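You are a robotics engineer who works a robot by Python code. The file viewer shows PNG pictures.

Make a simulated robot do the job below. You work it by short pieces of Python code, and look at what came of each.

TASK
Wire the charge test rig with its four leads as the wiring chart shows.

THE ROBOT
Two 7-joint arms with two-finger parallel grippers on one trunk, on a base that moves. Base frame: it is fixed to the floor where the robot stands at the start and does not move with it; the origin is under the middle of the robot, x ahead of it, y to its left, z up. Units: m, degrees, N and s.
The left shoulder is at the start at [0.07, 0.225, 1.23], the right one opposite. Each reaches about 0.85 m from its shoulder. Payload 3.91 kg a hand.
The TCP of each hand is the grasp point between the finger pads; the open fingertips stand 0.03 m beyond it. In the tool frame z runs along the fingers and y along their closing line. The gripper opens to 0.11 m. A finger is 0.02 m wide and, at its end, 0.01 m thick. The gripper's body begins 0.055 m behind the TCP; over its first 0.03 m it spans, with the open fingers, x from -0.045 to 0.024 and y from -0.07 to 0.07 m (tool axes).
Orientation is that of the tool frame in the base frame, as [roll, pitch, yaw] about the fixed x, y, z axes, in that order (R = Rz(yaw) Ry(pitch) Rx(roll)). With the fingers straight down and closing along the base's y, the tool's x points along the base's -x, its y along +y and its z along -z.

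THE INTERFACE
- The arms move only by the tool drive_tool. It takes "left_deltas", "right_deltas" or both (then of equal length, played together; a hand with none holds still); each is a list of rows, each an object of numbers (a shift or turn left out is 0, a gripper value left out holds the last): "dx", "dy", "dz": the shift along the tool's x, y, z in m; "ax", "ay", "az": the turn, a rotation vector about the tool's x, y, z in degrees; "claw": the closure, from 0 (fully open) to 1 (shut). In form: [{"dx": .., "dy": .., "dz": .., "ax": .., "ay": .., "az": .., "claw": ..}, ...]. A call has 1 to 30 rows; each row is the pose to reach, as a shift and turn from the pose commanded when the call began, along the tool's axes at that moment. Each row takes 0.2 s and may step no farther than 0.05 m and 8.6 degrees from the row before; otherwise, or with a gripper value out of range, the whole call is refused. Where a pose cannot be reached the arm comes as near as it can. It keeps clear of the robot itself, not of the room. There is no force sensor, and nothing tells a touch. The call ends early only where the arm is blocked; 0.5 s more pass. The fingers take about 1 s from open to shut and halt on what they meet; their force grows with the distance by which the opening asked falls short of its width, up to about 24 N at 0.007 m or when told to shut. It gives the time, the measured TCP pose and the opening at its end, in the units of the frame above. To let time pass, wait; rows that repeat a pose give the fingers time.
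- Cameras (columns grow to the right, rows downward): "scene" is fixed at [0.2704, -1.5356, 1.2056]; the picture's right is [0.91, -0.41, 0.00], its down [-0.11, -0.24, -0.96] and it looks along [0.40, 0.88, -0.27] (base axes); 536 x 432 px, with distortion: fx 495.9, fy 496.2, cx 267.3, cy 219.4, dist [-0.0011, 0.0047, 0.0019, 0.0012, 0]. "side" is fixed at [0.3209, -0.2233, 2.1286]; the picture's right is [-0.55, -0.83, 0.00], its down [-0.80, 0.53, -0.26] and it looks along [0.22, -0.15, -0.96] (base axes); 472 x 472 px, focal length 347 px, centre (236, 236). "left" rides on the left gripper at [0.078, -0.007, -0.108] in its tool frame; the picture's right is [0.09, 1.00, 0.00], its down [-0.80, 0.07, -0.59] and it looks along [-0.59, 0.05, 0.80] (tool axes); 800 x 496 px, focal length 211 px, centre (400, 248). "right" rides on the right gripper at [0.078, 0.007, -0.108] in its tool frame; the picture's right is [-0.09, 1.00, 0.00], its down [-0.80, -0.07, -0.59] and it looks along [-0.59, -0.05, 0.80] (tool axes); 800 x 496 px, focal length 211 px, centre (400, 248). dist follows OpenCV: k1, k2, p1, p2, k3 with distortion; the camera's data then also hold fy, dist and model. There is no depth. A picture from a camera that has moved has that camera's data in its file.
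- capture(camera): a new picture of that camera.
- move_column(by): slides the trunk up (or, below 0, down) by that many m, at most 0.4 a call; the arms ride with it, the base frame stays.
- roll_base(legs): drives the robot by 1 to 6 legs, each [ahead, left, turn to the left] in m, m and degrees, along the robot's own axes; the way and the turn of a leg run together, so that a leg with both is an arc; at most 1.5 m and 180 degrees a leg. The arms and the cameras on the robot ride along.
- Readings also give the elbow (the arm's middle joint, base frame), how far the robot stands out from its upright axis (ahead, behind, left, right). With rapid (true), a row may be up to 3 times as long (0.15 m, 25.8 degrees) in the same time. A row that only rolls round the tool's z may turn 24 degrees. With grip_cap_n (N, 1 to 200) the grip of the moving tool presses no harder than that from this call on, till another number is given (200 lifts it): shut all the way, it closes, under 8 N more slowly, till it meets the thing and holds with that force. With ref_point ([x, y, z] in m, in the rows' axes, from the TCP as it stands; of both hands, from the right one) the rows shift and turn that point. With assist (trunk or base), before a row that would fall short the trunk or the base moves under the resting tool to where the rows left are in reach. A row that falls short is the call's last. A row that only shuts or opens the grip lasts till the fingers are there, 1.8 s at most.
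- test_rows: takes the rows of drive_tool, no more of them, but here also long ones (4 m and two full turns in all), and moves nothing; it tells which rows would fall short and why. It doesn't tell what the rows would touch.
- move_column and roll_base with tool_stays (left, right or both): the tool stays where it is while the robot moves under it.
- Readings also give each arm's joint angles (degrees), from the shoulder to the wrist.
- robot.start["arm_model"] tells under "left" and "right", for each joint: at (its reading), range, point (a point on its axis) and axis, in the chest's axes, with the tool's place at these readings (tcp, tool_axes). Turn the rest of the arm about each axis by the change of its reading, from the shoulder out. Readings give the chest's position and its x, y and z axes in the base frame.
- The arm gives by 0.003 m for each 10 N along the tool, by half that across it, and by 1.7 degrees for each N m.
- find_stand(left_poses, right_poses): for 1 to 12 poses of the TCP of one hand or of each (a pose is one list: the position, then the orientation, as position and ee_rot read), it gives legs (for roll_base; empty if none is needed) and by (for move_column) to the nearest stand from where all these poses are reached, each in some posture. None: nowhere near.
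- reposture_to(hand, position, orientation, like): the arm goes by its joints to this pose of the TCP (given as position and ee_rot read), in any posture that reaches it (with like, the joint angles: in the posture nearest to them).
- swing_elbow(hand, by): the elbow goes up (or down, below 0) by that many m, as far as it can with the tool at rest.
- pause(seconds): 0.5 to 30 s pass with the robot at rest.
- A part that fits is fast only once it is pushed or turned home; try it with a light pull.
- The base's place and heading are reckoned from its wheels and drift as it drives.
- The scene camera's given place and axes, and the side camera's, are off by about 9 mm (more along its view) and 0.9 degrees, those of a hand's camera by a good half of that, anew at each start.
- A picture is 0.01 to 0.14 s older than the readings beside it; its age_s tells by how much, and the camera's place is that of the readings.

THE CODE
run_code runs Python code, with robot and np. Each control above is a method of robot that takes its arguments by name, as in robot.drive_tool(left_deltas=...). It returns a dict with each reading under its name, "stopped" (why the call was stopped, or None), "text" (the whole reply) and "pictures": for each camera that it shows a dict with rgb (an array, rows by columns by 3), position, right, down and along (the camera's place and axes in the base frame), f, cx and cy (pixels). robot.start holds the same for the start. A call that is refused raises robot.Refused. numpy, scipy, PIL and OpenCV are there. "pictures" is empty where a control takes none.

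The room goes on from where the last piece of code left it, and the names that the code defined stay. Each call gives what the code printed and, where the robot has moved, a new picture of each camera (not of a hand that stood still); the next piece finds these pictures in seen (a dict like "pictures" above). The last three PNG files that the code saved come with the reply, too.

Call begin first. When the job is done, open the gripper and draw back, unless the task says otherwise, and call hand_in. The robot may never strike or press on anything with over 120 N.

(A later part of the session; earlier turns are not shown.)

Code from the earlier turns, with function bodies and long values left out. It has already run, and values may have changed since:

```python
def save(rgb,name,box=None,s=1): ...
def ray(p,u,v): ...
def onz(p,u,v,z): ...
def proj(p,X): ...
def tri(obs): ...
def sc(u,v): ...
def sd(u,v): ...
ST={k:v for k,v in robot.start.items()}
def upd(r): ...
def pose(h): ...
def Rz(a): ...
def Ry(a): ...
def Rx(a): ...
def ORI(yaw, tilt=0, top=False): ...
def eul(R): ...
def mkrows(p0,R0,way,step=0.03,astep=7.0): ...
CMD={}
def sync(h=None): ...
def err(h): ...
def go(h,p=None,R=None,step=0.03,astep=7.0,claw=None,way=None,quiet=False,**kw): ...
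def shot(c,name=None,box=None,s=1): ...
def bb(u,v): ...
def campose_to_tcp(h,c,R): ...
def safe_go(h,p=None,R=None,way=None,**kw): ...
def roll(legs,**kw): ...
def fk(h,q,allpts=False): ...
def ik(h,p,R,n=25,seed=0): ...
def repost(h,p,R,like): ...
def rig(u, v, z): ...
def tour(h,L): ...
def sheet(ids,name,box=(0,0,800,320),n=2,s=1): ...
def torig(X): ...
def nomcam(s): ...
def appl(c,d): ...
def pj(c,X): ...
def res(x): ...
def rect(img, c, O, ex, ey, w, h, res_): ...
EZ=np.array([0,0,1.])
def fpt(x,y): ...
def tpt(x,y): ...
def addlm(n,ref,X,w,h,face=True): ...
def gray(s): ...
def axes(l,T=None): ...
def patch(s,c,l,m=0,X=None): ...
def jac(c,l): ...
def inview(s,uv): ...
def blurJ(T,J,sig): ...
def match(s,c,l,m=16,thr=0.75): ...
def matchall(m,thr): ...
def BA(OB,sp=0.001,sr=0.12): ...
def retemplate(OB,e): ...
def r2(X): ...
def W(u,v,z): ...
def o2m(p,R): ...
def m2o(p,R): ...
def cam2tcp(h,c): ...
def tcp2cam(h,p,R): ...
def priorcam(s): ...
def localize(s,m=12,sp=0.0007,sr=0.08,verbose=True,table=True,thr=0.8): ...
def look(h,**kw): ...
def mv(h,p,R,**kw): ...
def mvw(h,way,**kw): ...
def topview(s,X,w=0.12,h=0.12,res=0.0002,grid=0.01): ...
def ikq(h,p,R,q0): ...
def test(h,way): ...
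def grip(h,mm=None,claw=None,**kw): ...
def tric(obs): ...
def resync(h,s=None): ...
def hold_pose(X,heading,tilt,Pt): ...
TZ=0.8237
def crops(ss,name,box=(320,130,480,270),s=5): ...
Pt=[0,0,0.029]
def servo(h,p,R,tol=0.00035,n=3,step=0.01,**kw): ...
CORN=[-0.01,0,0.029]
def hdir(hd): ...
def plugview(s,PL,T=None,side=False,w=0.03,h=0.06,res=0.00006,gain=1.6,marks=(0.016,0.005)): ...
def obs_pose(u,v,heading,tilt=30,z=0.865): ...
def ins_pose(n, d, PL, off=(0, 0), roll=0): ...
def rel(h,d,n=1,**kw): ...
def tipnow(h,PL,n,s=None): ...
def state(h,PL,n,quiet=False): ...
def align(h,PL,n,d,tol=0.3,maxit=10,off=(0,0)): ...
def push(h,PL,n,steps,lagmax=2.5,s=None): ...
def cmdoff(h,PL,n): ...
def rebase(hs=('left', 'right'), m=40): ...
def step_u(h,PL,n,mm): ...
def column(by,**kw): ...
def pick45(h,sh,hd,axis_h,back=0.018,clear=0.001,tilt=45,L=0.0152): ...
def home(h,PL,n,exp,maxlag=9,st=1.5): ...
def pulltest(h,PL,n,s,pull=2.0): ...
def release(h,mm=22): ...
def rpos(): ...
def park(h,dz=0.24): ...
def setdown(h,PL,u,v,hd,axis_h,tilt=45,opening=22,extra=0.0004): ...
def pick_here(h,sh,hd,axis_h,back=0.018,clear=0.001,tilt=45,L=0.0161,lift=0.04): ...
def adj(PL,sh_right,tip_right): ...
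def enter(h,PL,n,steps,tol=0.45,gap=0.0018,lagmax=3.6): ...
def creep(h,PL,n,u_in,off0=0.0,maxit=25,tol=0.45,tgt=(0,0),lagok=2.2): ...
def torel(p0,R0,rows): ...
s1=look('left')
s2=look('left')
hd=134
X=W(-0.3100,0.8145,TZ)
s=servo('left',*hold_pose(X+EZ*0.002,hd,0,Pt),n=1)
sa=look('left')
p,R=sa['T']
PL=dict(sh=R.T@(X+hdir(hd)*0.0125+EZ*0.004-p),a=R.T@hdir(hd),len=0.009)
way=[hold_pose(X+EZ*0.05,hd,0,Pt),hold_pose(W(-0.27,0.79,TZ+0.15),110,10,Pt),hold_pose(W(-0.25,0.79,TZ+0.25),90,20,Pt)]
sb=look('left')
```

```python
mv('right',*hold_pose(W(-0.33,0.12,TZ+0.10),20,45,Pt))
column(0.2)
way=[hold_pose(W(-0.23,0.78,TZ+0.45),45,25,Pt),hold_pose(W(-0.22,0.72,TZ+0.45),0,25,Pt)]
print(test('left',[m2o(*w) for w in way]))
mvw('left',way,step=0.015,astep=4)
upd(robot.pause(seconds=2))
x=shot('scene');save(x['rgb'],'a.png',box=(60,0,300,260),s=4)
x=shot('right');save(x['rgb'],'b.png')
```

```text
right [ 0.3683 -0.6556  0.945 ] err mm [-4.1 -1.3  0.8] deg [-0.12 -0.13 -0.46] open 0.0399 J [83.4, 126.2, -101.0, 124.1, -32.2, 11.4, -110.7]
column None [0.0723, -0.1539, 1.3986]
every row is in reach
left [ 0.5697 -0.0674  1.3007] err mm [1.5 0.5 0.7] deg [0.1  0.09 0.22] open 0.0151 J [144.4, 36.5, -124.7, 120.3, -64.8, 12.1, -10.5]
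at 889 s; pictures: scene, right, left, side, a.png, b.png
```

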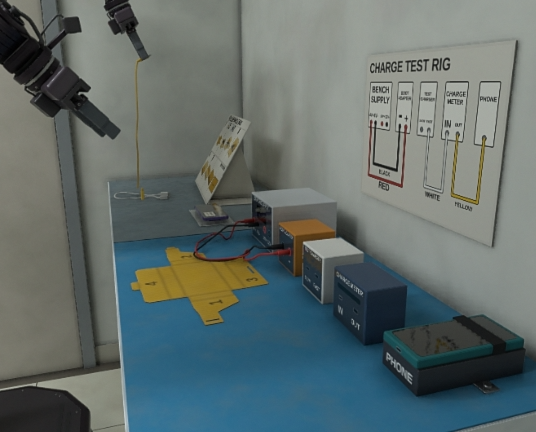

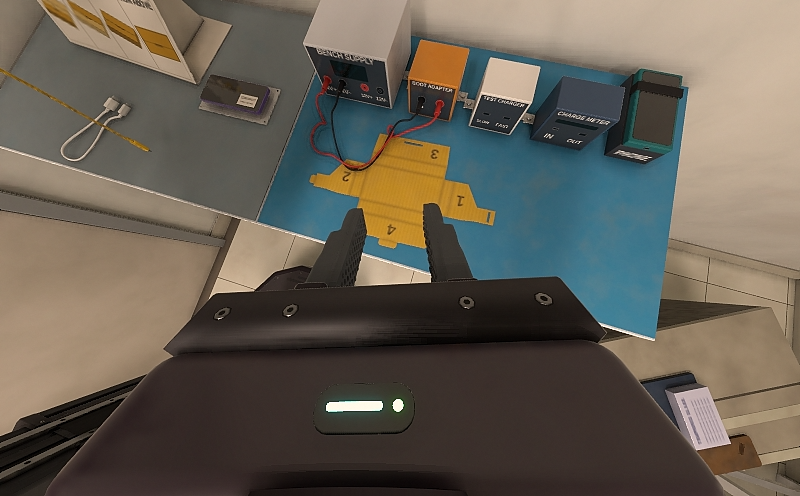

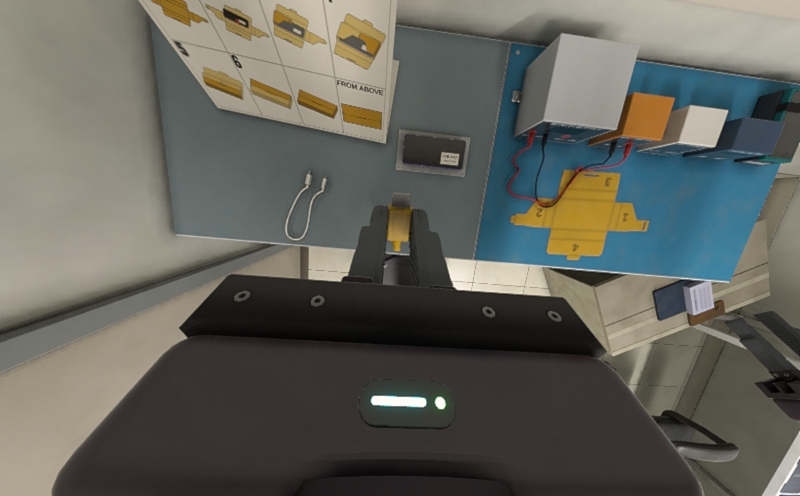

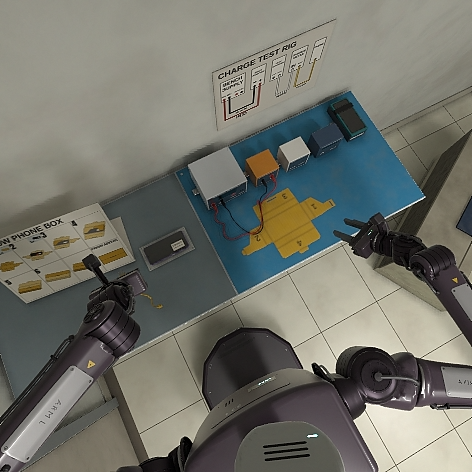

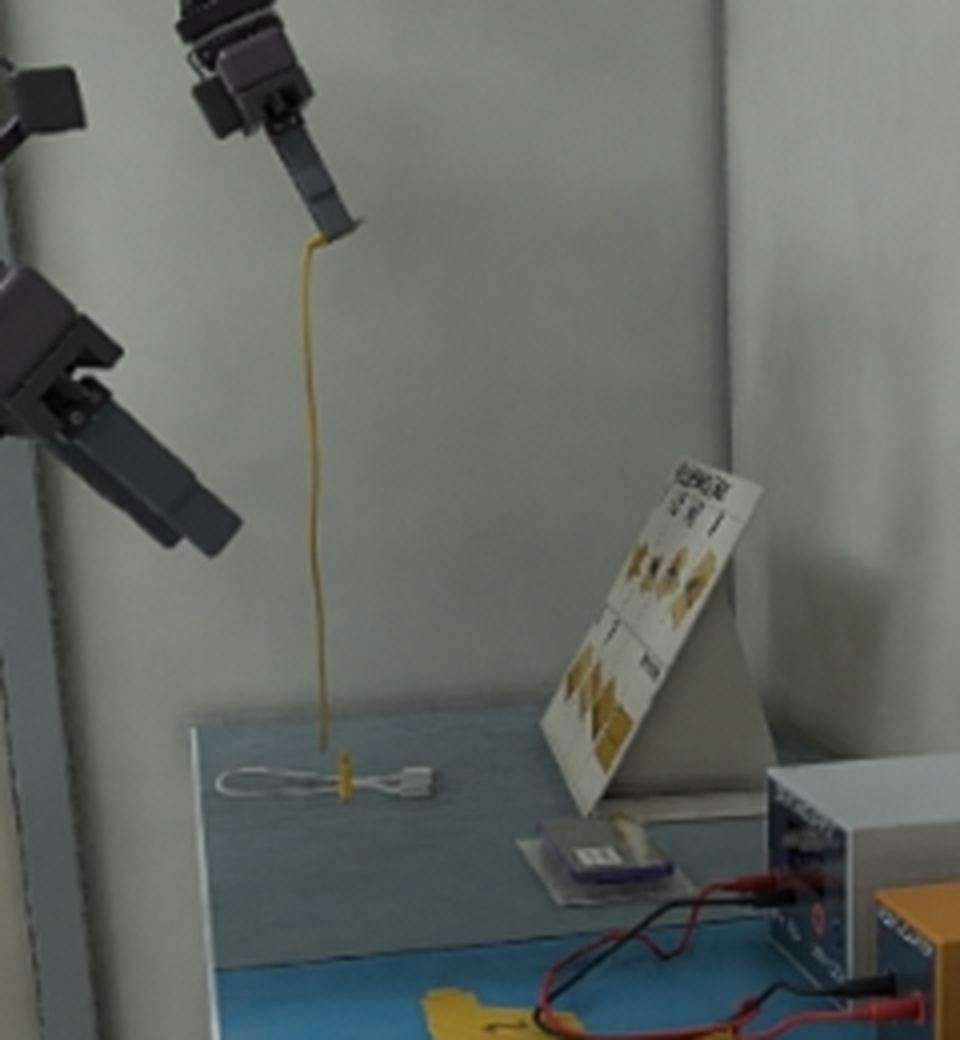

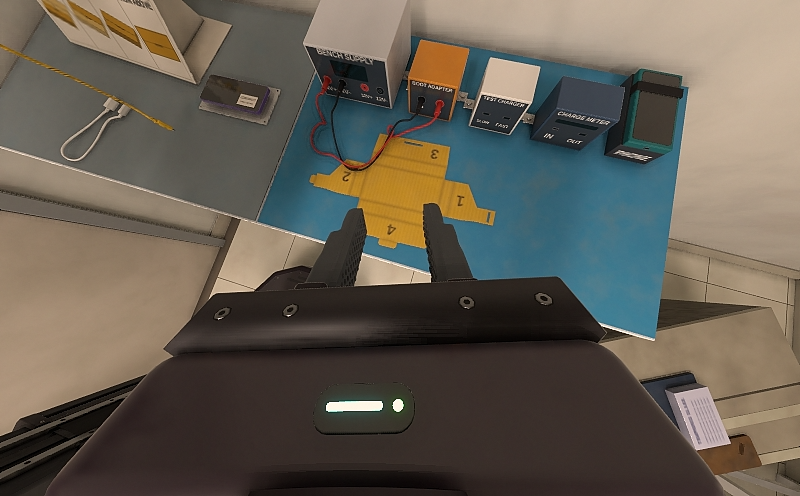

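```python
column(0.06)
mv('right',*hold_pose(W(-0.33,0.15,TZ+0.37),10,45,Pt))
roll([[0.0,-0.55,0]])
print(rpos())
upd(robot.pause(seconds=4))
x=shot('scene');save(x['rgb'],'a.png',box=(60,0,400,360),s=3)
```

```text
column None [0.0713, -0.1536, 1.4431]
right [ 0.3741 -0.619   1.2135] err mm [-1.8  2.  -0.7] deg [0.14 0.01 0.32] open 0.0399 J [89.1, 129.7, -99.9, 135.1, -37.2, -1.4, -98.7]
None [-0.0019, -0.6863, -7.6] [0.4997, -0.6048, 1.3446] [0.3021, -1.1569, 1.2146]
[-0.7129  0.0287  1.4431]
at 903 s; pictures: scene, right, left, side, a.png
```

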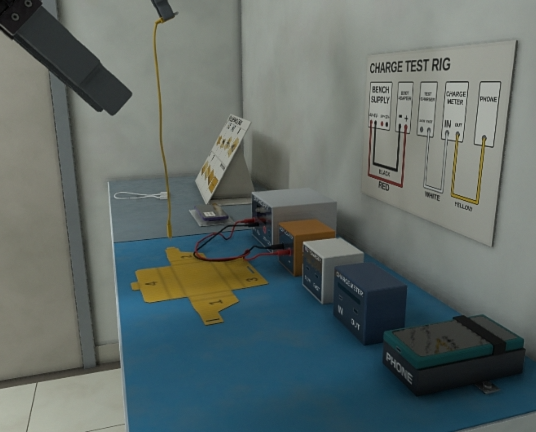

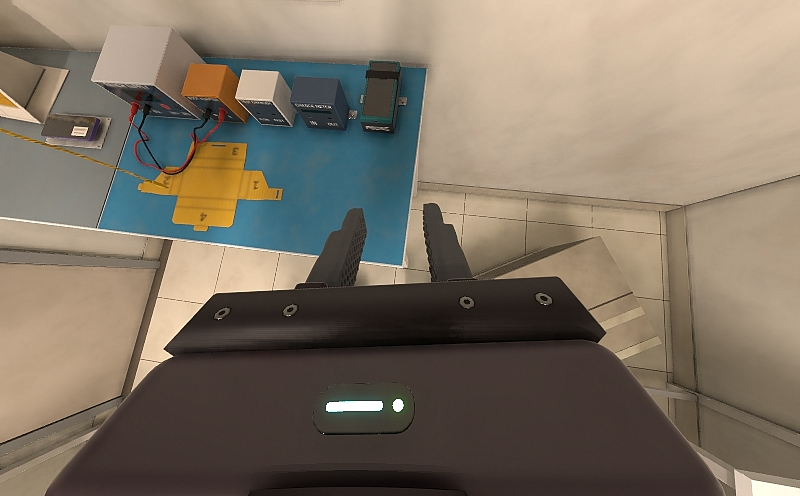

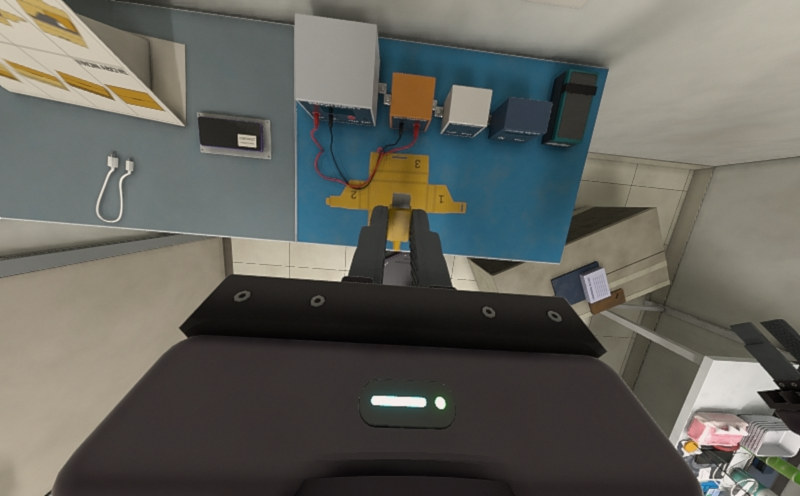

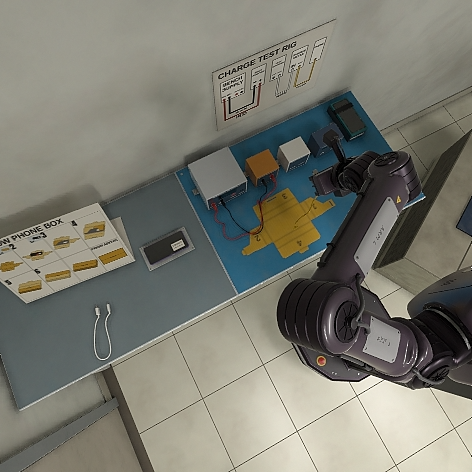

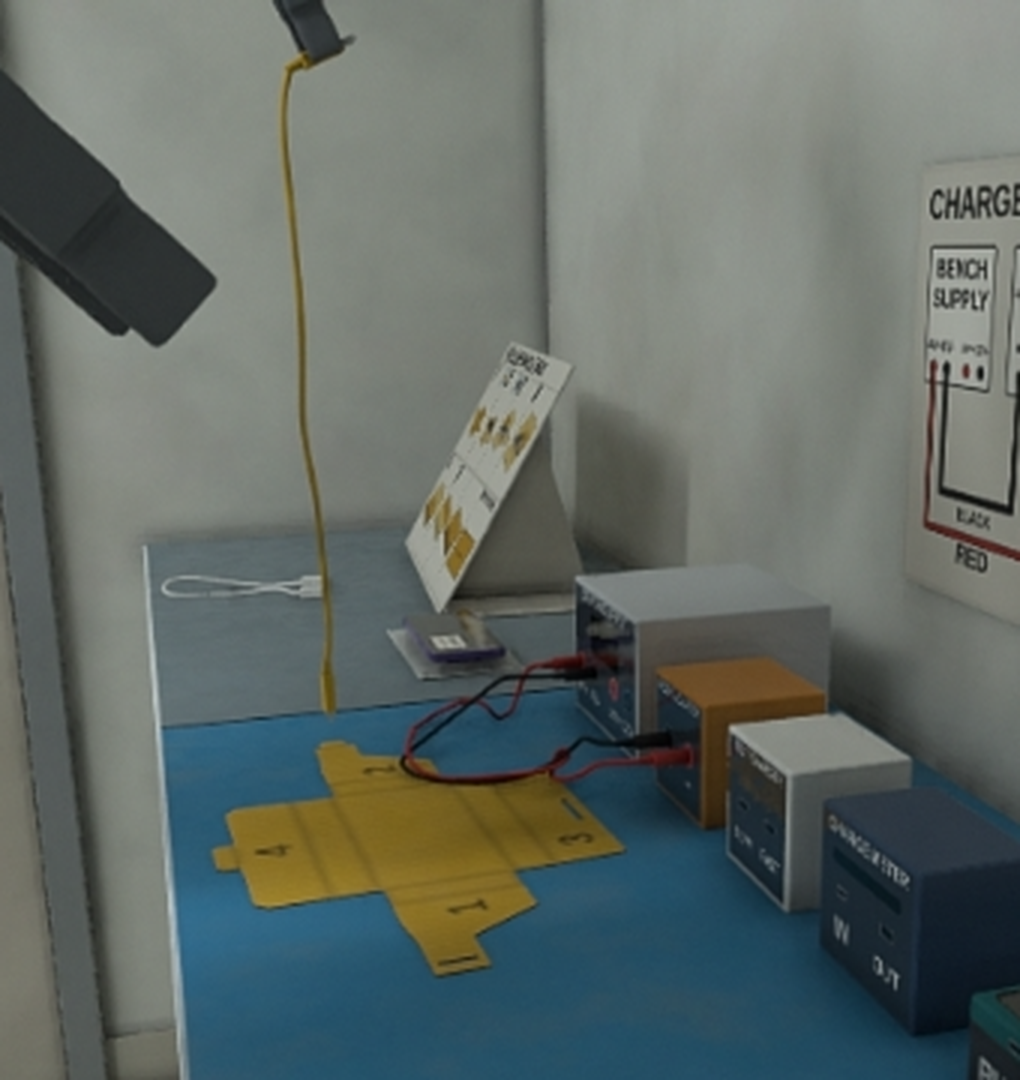

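```python
print(ST['right_elbow'] if 'right_elbow' in ST else [k for k in ST])
mv('right',*hold_pose(W(-0.36,-0.47,TZ+0.46),35,45,Pt))
print([ (k,ST[k]) for k in ST if 'elbow' in k or 'stands' in k])
way=[hold_pose(W(-0.2,-0.05,TZ+0.49),-10,20,Pt),hold_pose(W(-0.10,-0.235,TZ+0.47),-10,20,Pt),hold_pose(W(-0.10,-0.235,TZ+0.42),-10,20,Pt),hold_pose(W(-0.26,-0.235,TZ+0.26),-10,10,Pt)]
print(test('left',[m2o(*w) for w in way]))
way2=[hold_pose(W(-0.26,-0.15,TZ+0.17),0,5,Pt),hold_pose(W(-0.11,-0.15,TZ+0.002),0,0,Pt)]
print(test('left',[m2o(*w) for w in way+way2]))
```

```text
[-0.1699, -1.134, 1.4422]
right [ 0.267  -1.2385  1.3044] err mm [0.  1.8 0.2] deg [ 0.21  0.22 -0.04] open 0.0399 J [80.8, 125.1, -75.7, 110.0, -58.6, 38.8, -124.8]
[('left_elbow', [0.2761, -0.3271, 1.6422]), ('right_elbow', [-0.1473, -1.1499, 1.4752]), ('stands out', [0.526, 0.265, 0.466, 0.645])]
left hand would fall short: row 12, 13, 14, 15, 16, 17, 18, 19, 20, 21, 22, 23, 24, 25, 26 (row 12: the arm would meet the robot's body; short by 0.018 m and 0.0 degrees; no clear posture reaches the last pose from here; it does with the base 0.0 m ahead and -0.1 to the left; it does with the tool turned by [-26.0, -14.0, -4.0] degrees about the base axes; with assist the robot looks for a place from which the rows are in reach)
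left hand would fall short: row 7, 8, 9, 10, 11, 12, 13, 14, 15, 16, 17, 18, 19, 20, 21, 22, 23, 24 (row 7: the arm would meet the robot's body; short by 0.011 m and 0.0 degrees; no clear posture reaches the last pose from here; it does with the base 0.071 m ahead and -0.071 to the left and the trunk moved by -0.3; with assist the robot looks for a place from which the rows are in reach)
at 905 s; pictures: scene, right, side
```

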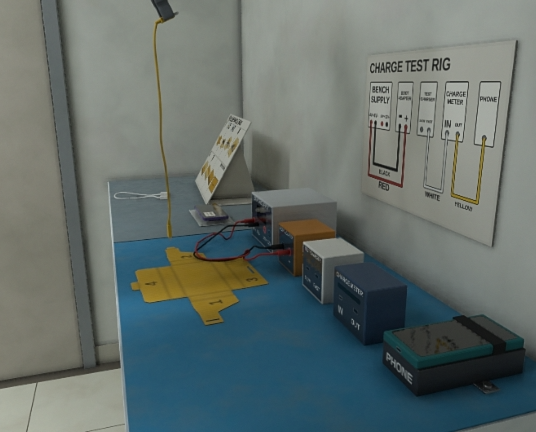

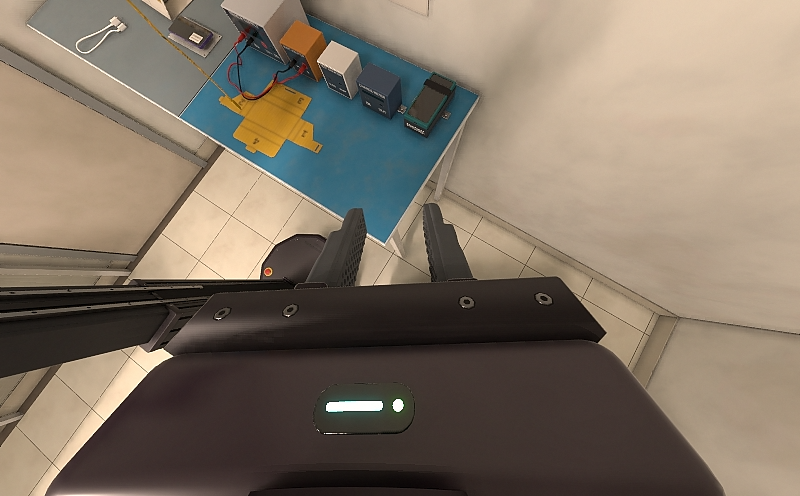

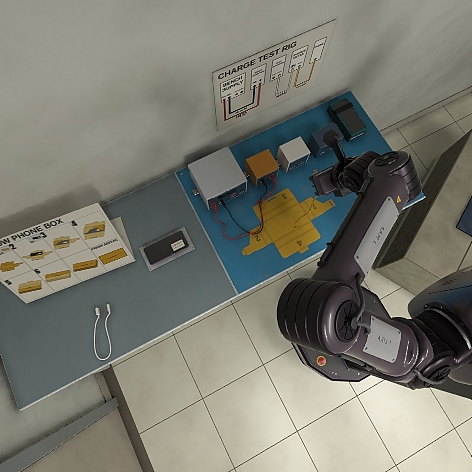

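```python
mv('right',*hold_pose(W(-0.30,-0.33,TZ+0.46),25,45,Pt))
roll([[0.0,0.0,-22]])
print(rpos())
way=[hold_pose(W(-0.10,-0.235,TZ+0.47),-10,20,Pt),hold_pose(W(-0.10,-0.235,TZ+0.42),-10,20,Pt),hold_pose(W(-0.26,-0.235,TZ+0.26),-10,10,Pt)]
print(test('left',[m2o(*w) for w in way]))
print(test('left',[m2o(*w) for w in way+way2]))
print(r2(o2m(*pose('left'))[0]),r2(o2m(*pose('right'))[0]))
```

```text
right [ 0.3455 -1.1039  1.3031] err mm [ 2.   2.2 -1.1] deg [-0.23  0.24  0.34] open 0.0399 J [86.8, 118.6, -75.1, 135.2, -51.7, 13.2, -89.9]
None [0.0015, -0.6842, -30.3] [0.4923, -0.8022, 1.3439] [0.1548, -1.2032, 1.3021]
[-0.7127  0.0308  1.4374]
every row is in reach
left hand would fall short: row 18, 19 (row 18: joint 3 at its end (1 is at the shoulder); short by 0.025 m and 0.0 degrees; the last pose is in reach with the trunk moved by -0.2 m; with assist the robot looks for a place from which the rows are in reach)
[-210.9972  -17.9068 1343.9   ] [-492.8701 -459.7833 1302.1   ]
at 910 s; pictures: scene, right, left, side
```

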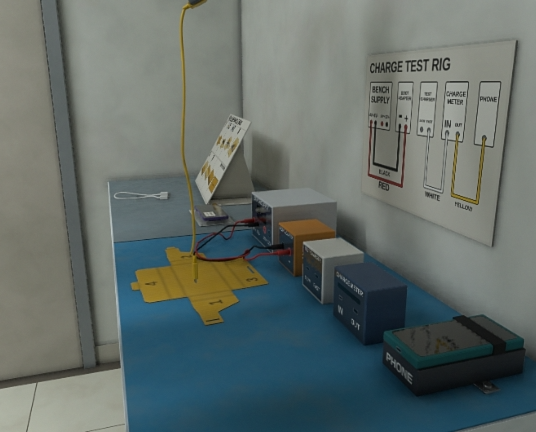

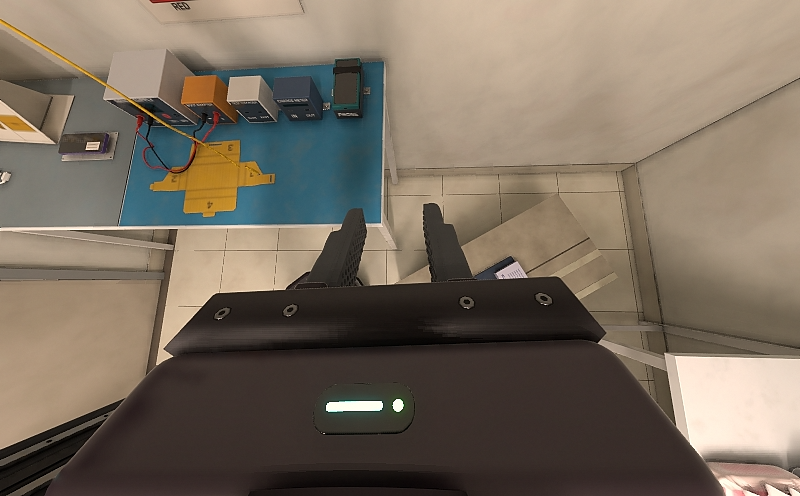

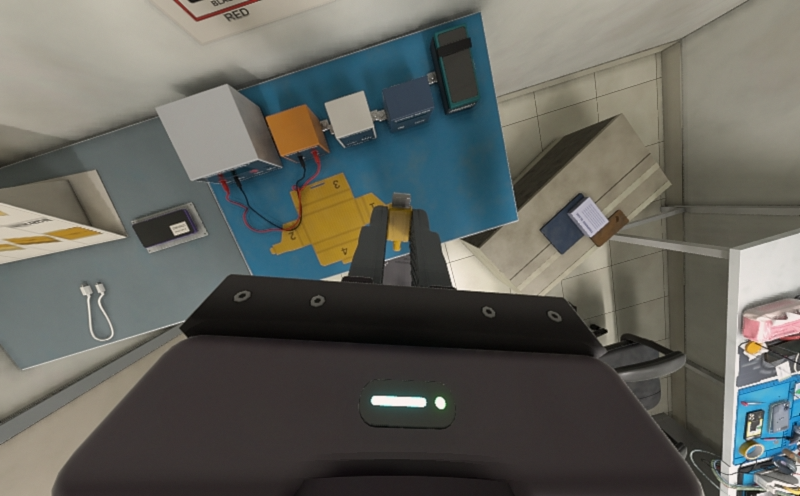

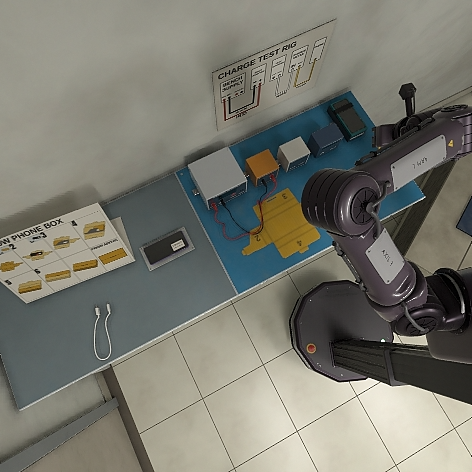

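```python
mvw('left',[way[0]],step=0.008,astep=3)
upd(robot.pause(seconds=10))
xs=[]
for k in range(3):
    xs.append(shot('scene'));upd(robot.pause(seconds=0.5))
crops(xs,'a.png',box=(200,200,400,420),s=2)
rebase(('left',))
```

```text
left [ 0.5651 -1.0301  1.3207] err mm [ 0.8 -1.1 -0.3] deg [-0.21 -0.04 -0.19] open 0.0151 J [119.7, -12.7, -130.3, 46.8, -67.3, 33.5, -15.6]
loc 374 left n 0 med 9.0 d [0. 0. 0.] [0. 0. 0.] tcp [-109.2 -234.4 1321.4]
no fix
at 936 s; pictures: scene, left, side, a.png
```

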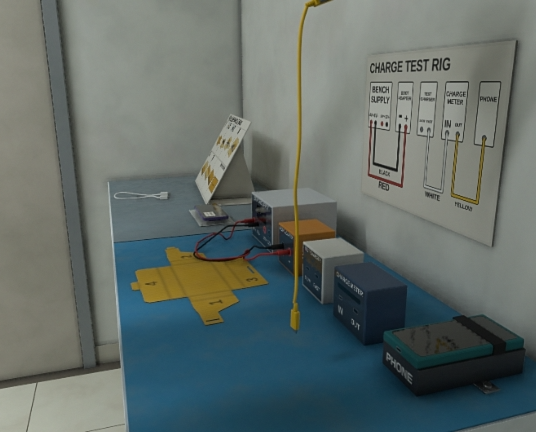

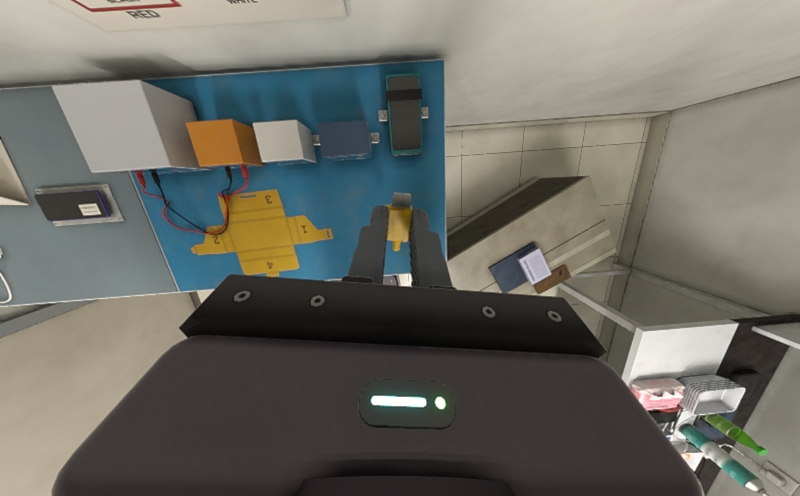

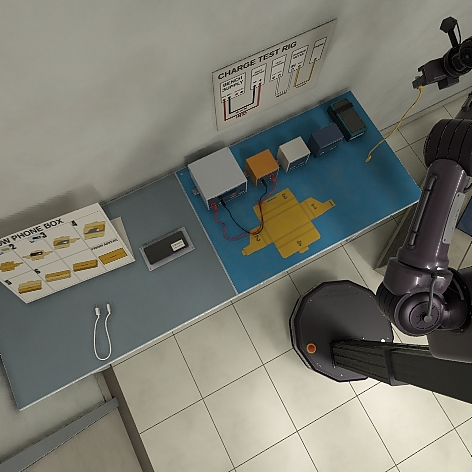

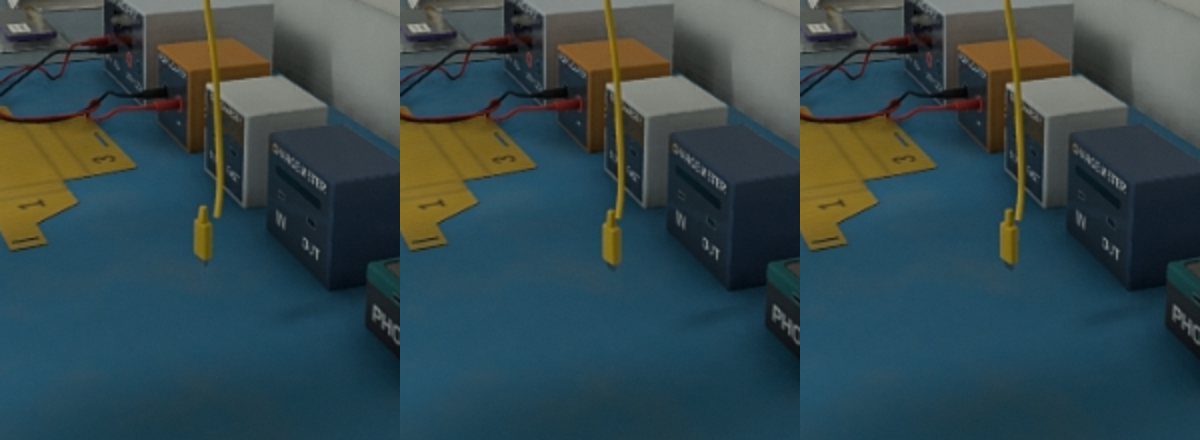

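```python
mvw('left',[hold_pose(W(-0.10,-0.235,TZ+0.425),-10,20,Pt)],step=0.005)
upd(robot.pause(seconds=3));xs=[shot('scene')]
mvw('left',[hold_pose(W(-0.125,-0.235,TZ+0.412),-10,20,Pt)],step=0.005)
upd(robot.pause(seconds=1));xs.append(shot('scene'))
mvw('left',[hold_pose(W(-0.17,-0.235,TZ+0.38),-10,18,Pt)],step=0.005)
upd(robot.pause(seconds=1));xs.append(shot('scene'))
crops(xs,'a.png',box=(200,230,400,430),s=2)
```

```text
left [ 0.5652 -1.0281  1.2761] err mm [0.9 0.9 0.1] deg [-0.27  0.08 -0.03] open 0.0151 J [115.1, -10.6, -127.5, 49.6, -66.1, 26.3, -14.1]
left [ 0.5399 -1.0253  1.2642] err mm [0.3 0.4 1.2] deg [-0.12 -0.07 -0.06] open 0.0151 J [115.7, -8.3, -124.3, 57.5, -66.3, 21.7, -9.7]
left [ 0.4953 -1.0205  1.232 ] err mm [-0.6 -0.4  0.7] deg [-0.06  0.12 -0.15] open 0.0151 J [114.2, -6.6, -120.9, 66.4, -66.6, 17.3, -3.4]
at 953 s; pictures: scene, left, side, a.png
```

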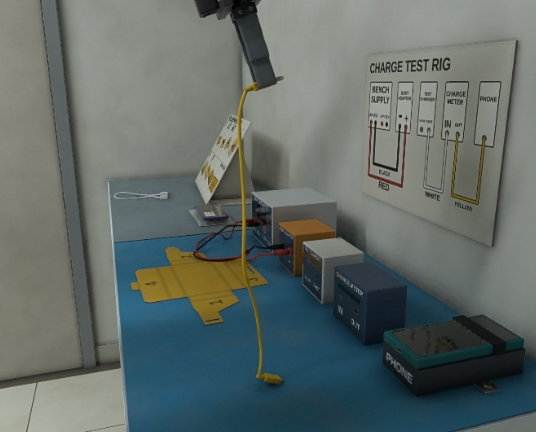

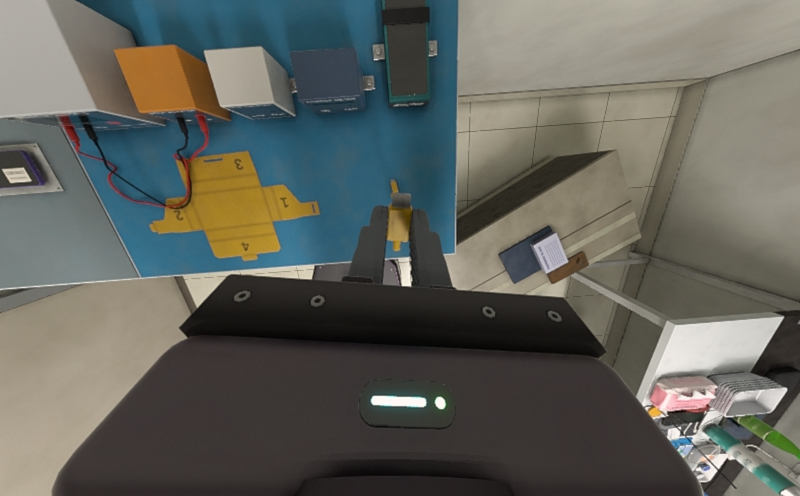

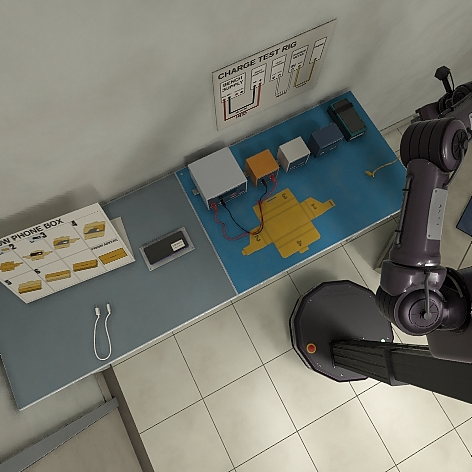

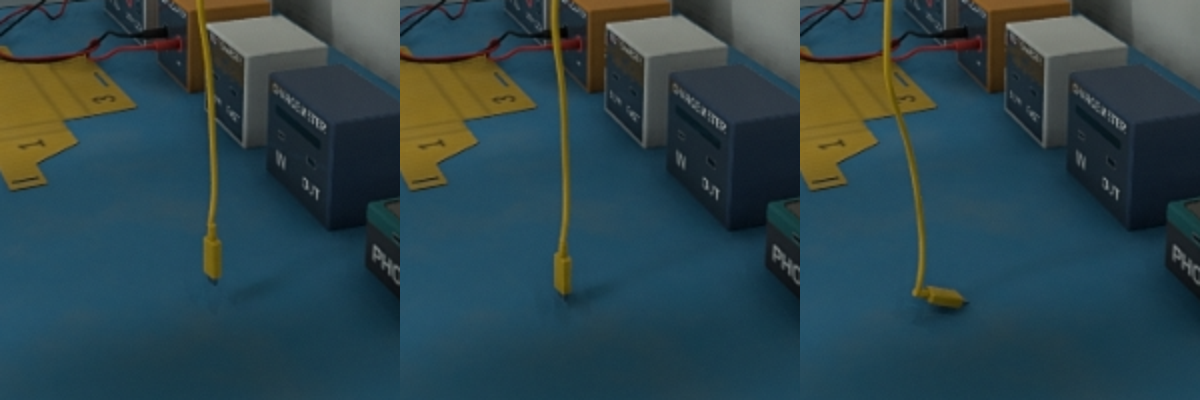

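```python
mvw('left',[hold_pose(W(-0.25,-0.235,TZ+0.345),-10,12,Pt),hold_pose(W(-0.31,-0.23,TZ+0.28),-10,8,Pt)],step=0.008)
xs=[shot('scene')]
column(-0.2,tool_stays='left')
way=[hold_pose(W(-0.30,-0.19,TZ+0.215),-5,5,Pt),hold_pose(W(-0.25,-0.14,TZ+0.15),0,0,Pt)]
mvw('left',way,step=0.008)
xs.append(shot('scene'))
crops(xs,'a.png',box=(100,200,400,432),s=2)
rebase(('left',))
```

```text
left [ 0.3632 -0.9975  1.1339] err mm [0.8 0.7 1.5] deg [ 0.22  0.04 -0.1 ] open 0.0151 J [104.9, -8.5, -116.4, 80.1, -65.8, 11.5, 11.8]
column None [0.0016, -0.6883, 1.2384]
left [ 0.4376 -0.9174  0.9994] err mm [ 0.   0.7 -3.3] deg [-0.3   0.04 -0.02] open 0.0151 J [116.8, 8.9, -120.9, 89.9, -63.1, 26.3, 13.1]
loc 380 left n 0 med 9.0 d [0. 0. 0.] [0. 0. 0.] tcp [-250.6 -139.5 1000.8]
no fix
at 968 s; pictures: scene, right, left, side, a.png
```

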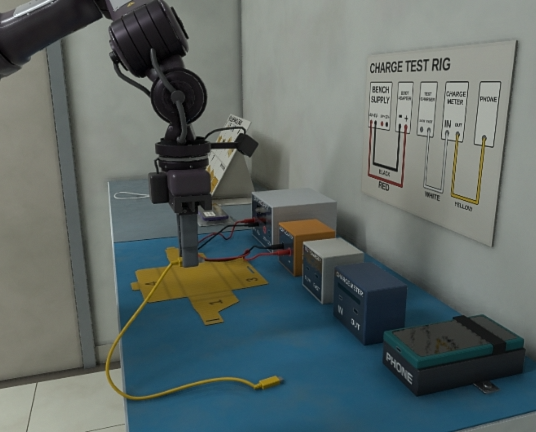

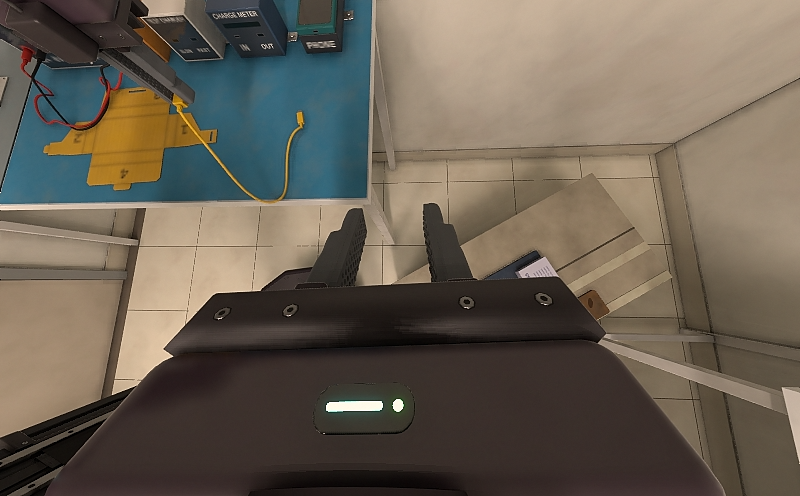

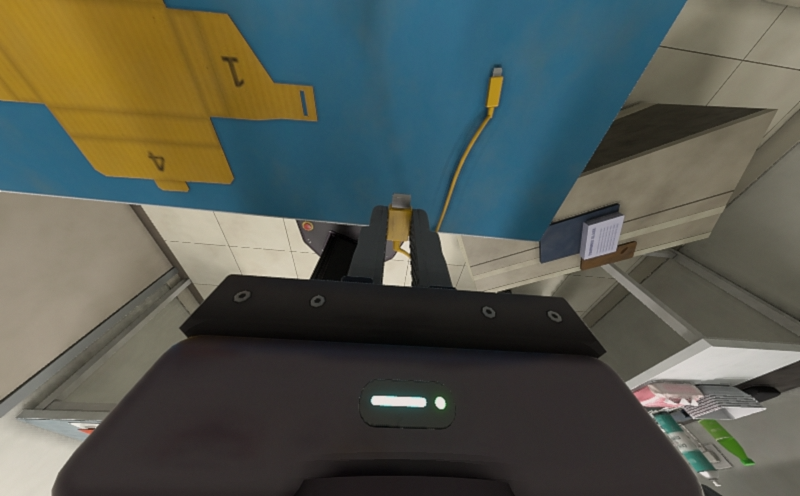

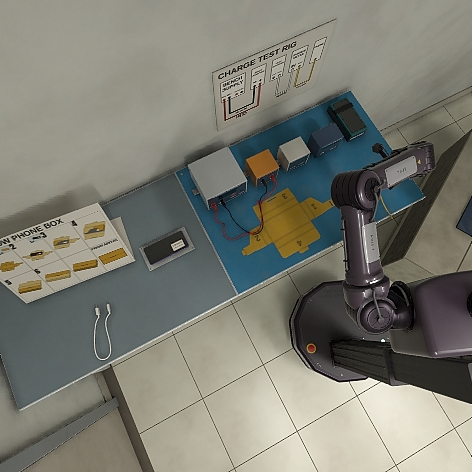

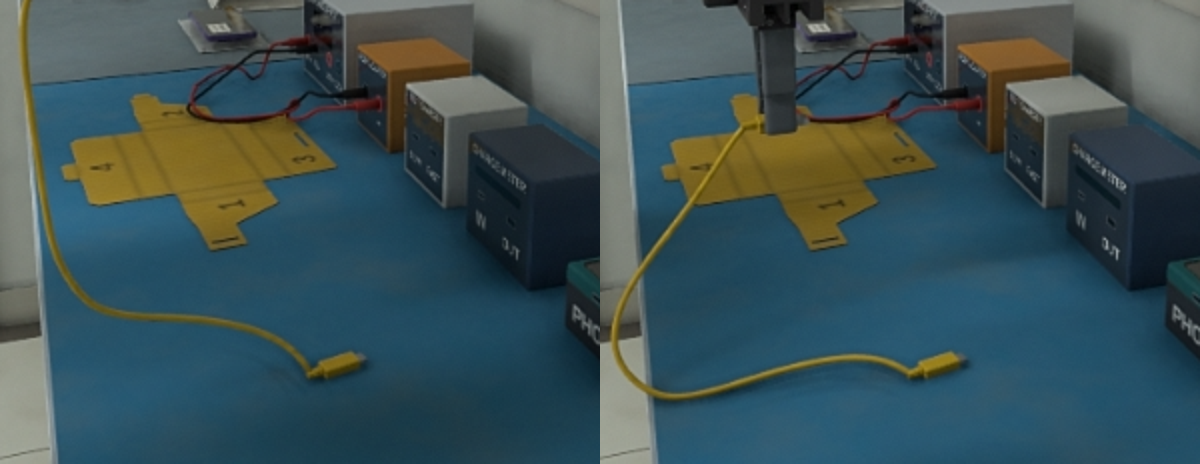

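```python
mvw('left',[hold_pose(W(-0.15,-0.135,TZ+0.08),0,30,Pt)],step=0.01)
rebase(('left',));rebase(('left',),m=12)
s=resync('left')
print(test('left',[m2o(*hold_pose(W(-0.09,-0.135,TZ+0.005),0,0,PL['sh']))]))
```

```text
left [ 0.5229 -0.9253  0.9258] err mm [-0.1 -0.9 -3. ] deg [-0.33  0.14 -0.02] open 0.0151 J [108.0, 3.4, -129.0, 87.3, -60.9, -9.4, 16.4]
loc 381 left n 9 med 0.04 d [-5.7 -2.2 -1.3] [-0.06  0.07 -0.7 ] tcp [-163.2 -129.3  927.1]
rebase yaw 0.7 shift at rig [1.3 7.7 0. ]
loc 382 left n 9 med 0.04 d [ 0.1  0.1 -0.7] [-0.1  -0.02 -0.01] tcp [-163.2 -129.3  927.1]
rebase yaw 0.0 shift at rig [-0. -0.  0.]
loc 383 left n 17 med 0.08 d [ 0.1  0.4 -0.5] [-0.01 -0.02 -0.02] tcp [-163.3 -129.4  926.8]
every row is in reach
at 971 s; pictures: scene, left, side
```

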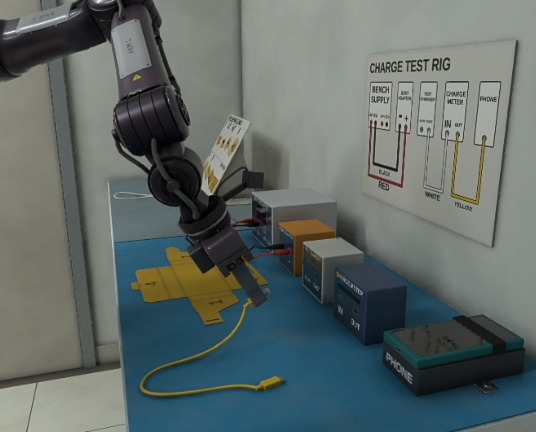

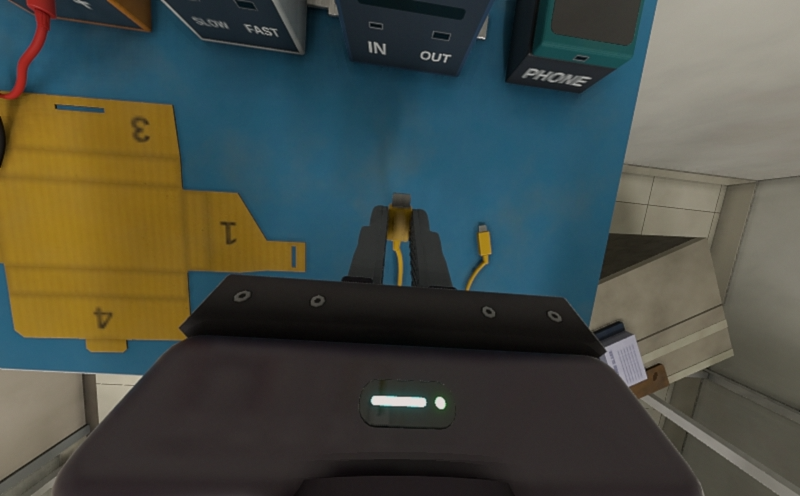

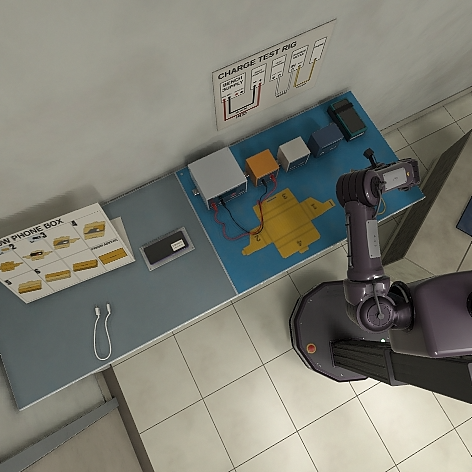

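```python
mvw('left',[hold_pose(W(-0.115,-0.135,TZ+0.03),0,0,PL['sh'])],step=0.01)
s=setdown('left',PL,-0.11,-0.135,0,0.004,tilt=0,opening=30)
mvw('left',[hold_pose(W(-0.122,-0.135,TZ+0.035),0,0,Pt),hold_pose(W(-0.13,-0.135,TZ+0.03),0,45,CORN)],step=0.01)
s=resync('left')
print(test('left',[m2o(*hold_pose(W(-0.128,-0.135,TZ+0.001),0,45,CORN)),m2o(*hold_pose(W(0.0,-0.15,TZ+0.04),0,45,CORN))]))
save(topview(s,W(-0.115,-0.135,TZ+0.008),0.06,0.08,0.00008),'a.png')
```

```text
left [ 0.5576 -0.9375  0.8795] err mm [-0.1 -2.2 -1.2] deg [ 0.1  -0.01 -0.12] open 0.0151 J [94.1, -0.4, -127.7, 49.0, -62.1, 26.9, -13.2]
 servo 384 n 3 err uvz [ 1.74 -0.79  0.12] [ 0.14 -0.18 -0.02]
 servo 385 n 3 err uvz [-0.01 -1.01  1.19] [ 0.07 -0.24 -0.05]
grip left 30.3 None
loc 386 left n 3 med 0.19 d [-0.7  0.5 -0.7] [ 0.01 -0.01 -0.03] tcp [-122.5 -135.   856. ]
left [ 0.5405 -0.9331  0.8817] err mm [-0.6 -0.2  0.4] deg [ 0.29  0.06 -0.04] open 0.0303 J [95.7, 0.7, -127.3, 80.8, -65.6, -32.3, 16.1]
loc 387 left n 17 med 0.08 d [-0.4 -0.5 -0.1] [-0.04  0.   -0.03] tcp [-144.4 -135.1  882. ]
every row is in reach
at 980 s; pictures: scene, left, side, a.png
```

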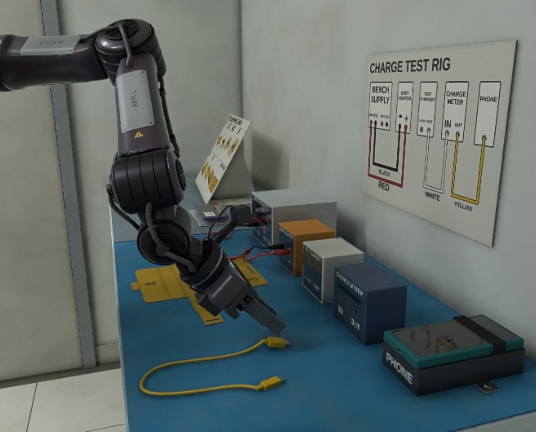

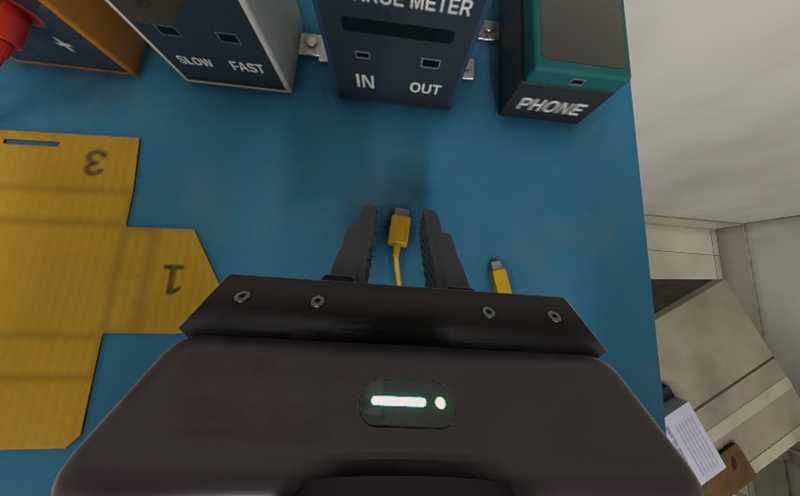

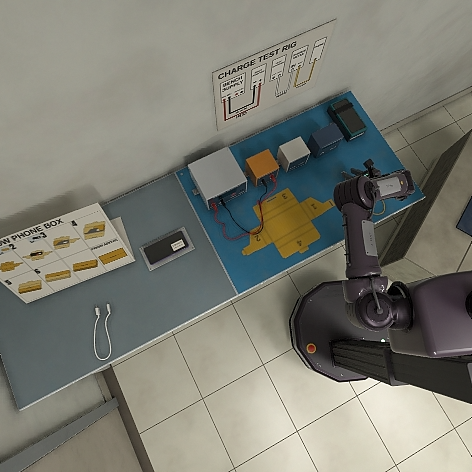

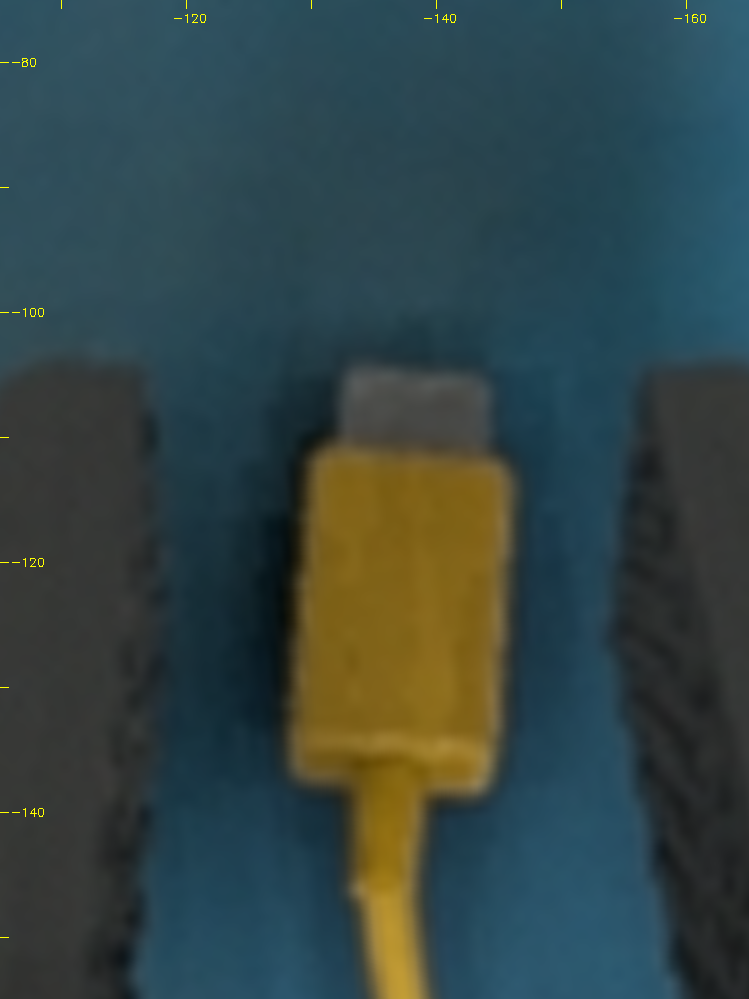

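```python
sA=s
mvw('left',[hold_pose(W(-0.10,-0.137,TZ+0.03),0,20,CORN)],step=0.01);sB=resync('left')
mvw('left',[hold_pose(W(-0.20,-0.16,TZ+0.03),0,50,CORN)],step=0.01);sC=resync('left')
save(np.hstack([topview(x,W(-0.12,-0.137,TZ+0.008),0.035,0.06,0.00007) for x in (sB,sA,sC)]),'a.png')
for x in (sB,sA,sC): print(r2(x['c'][0]))
```

```text
left [ 0.5827 -0.9428  0.8838] err mm [-0.6 -1.8 -0.6] deg [0.01 0.1  0.18] open 0.0303 J [94.9, 5.2, -121.5, 62.6, -61.1, -1.8, -7.0]
loc 388 left n 14 med 0.13 d [-0.7  0.4 -0.5] [-0.   -0.01  0.04] tcp [-101.3 -136.8  883.7]
left [ 0.467  -0.9467  0.8796] err mm [ 1.1  0.5 -0.4] deg [ 0.11 -0.12 -0.27] open 0.0303 J [93.2, -9.9, -126.4, 83.0, -78.5, -37.1, 33.0]
loc 389 left n 15 med 0.1 d [-0.2  0.  -0.4] [-0.08  0.01  0.05] tcp [-215.7 -159.5  879.5]
[ -67.7731 -130.5522 1006.2695]
[-165.3623 -129.6915 1007.316 ]
[-247.9624 -153.6448 1002.4157]
at 984 s; pictures: scene, left, side, a.png
```

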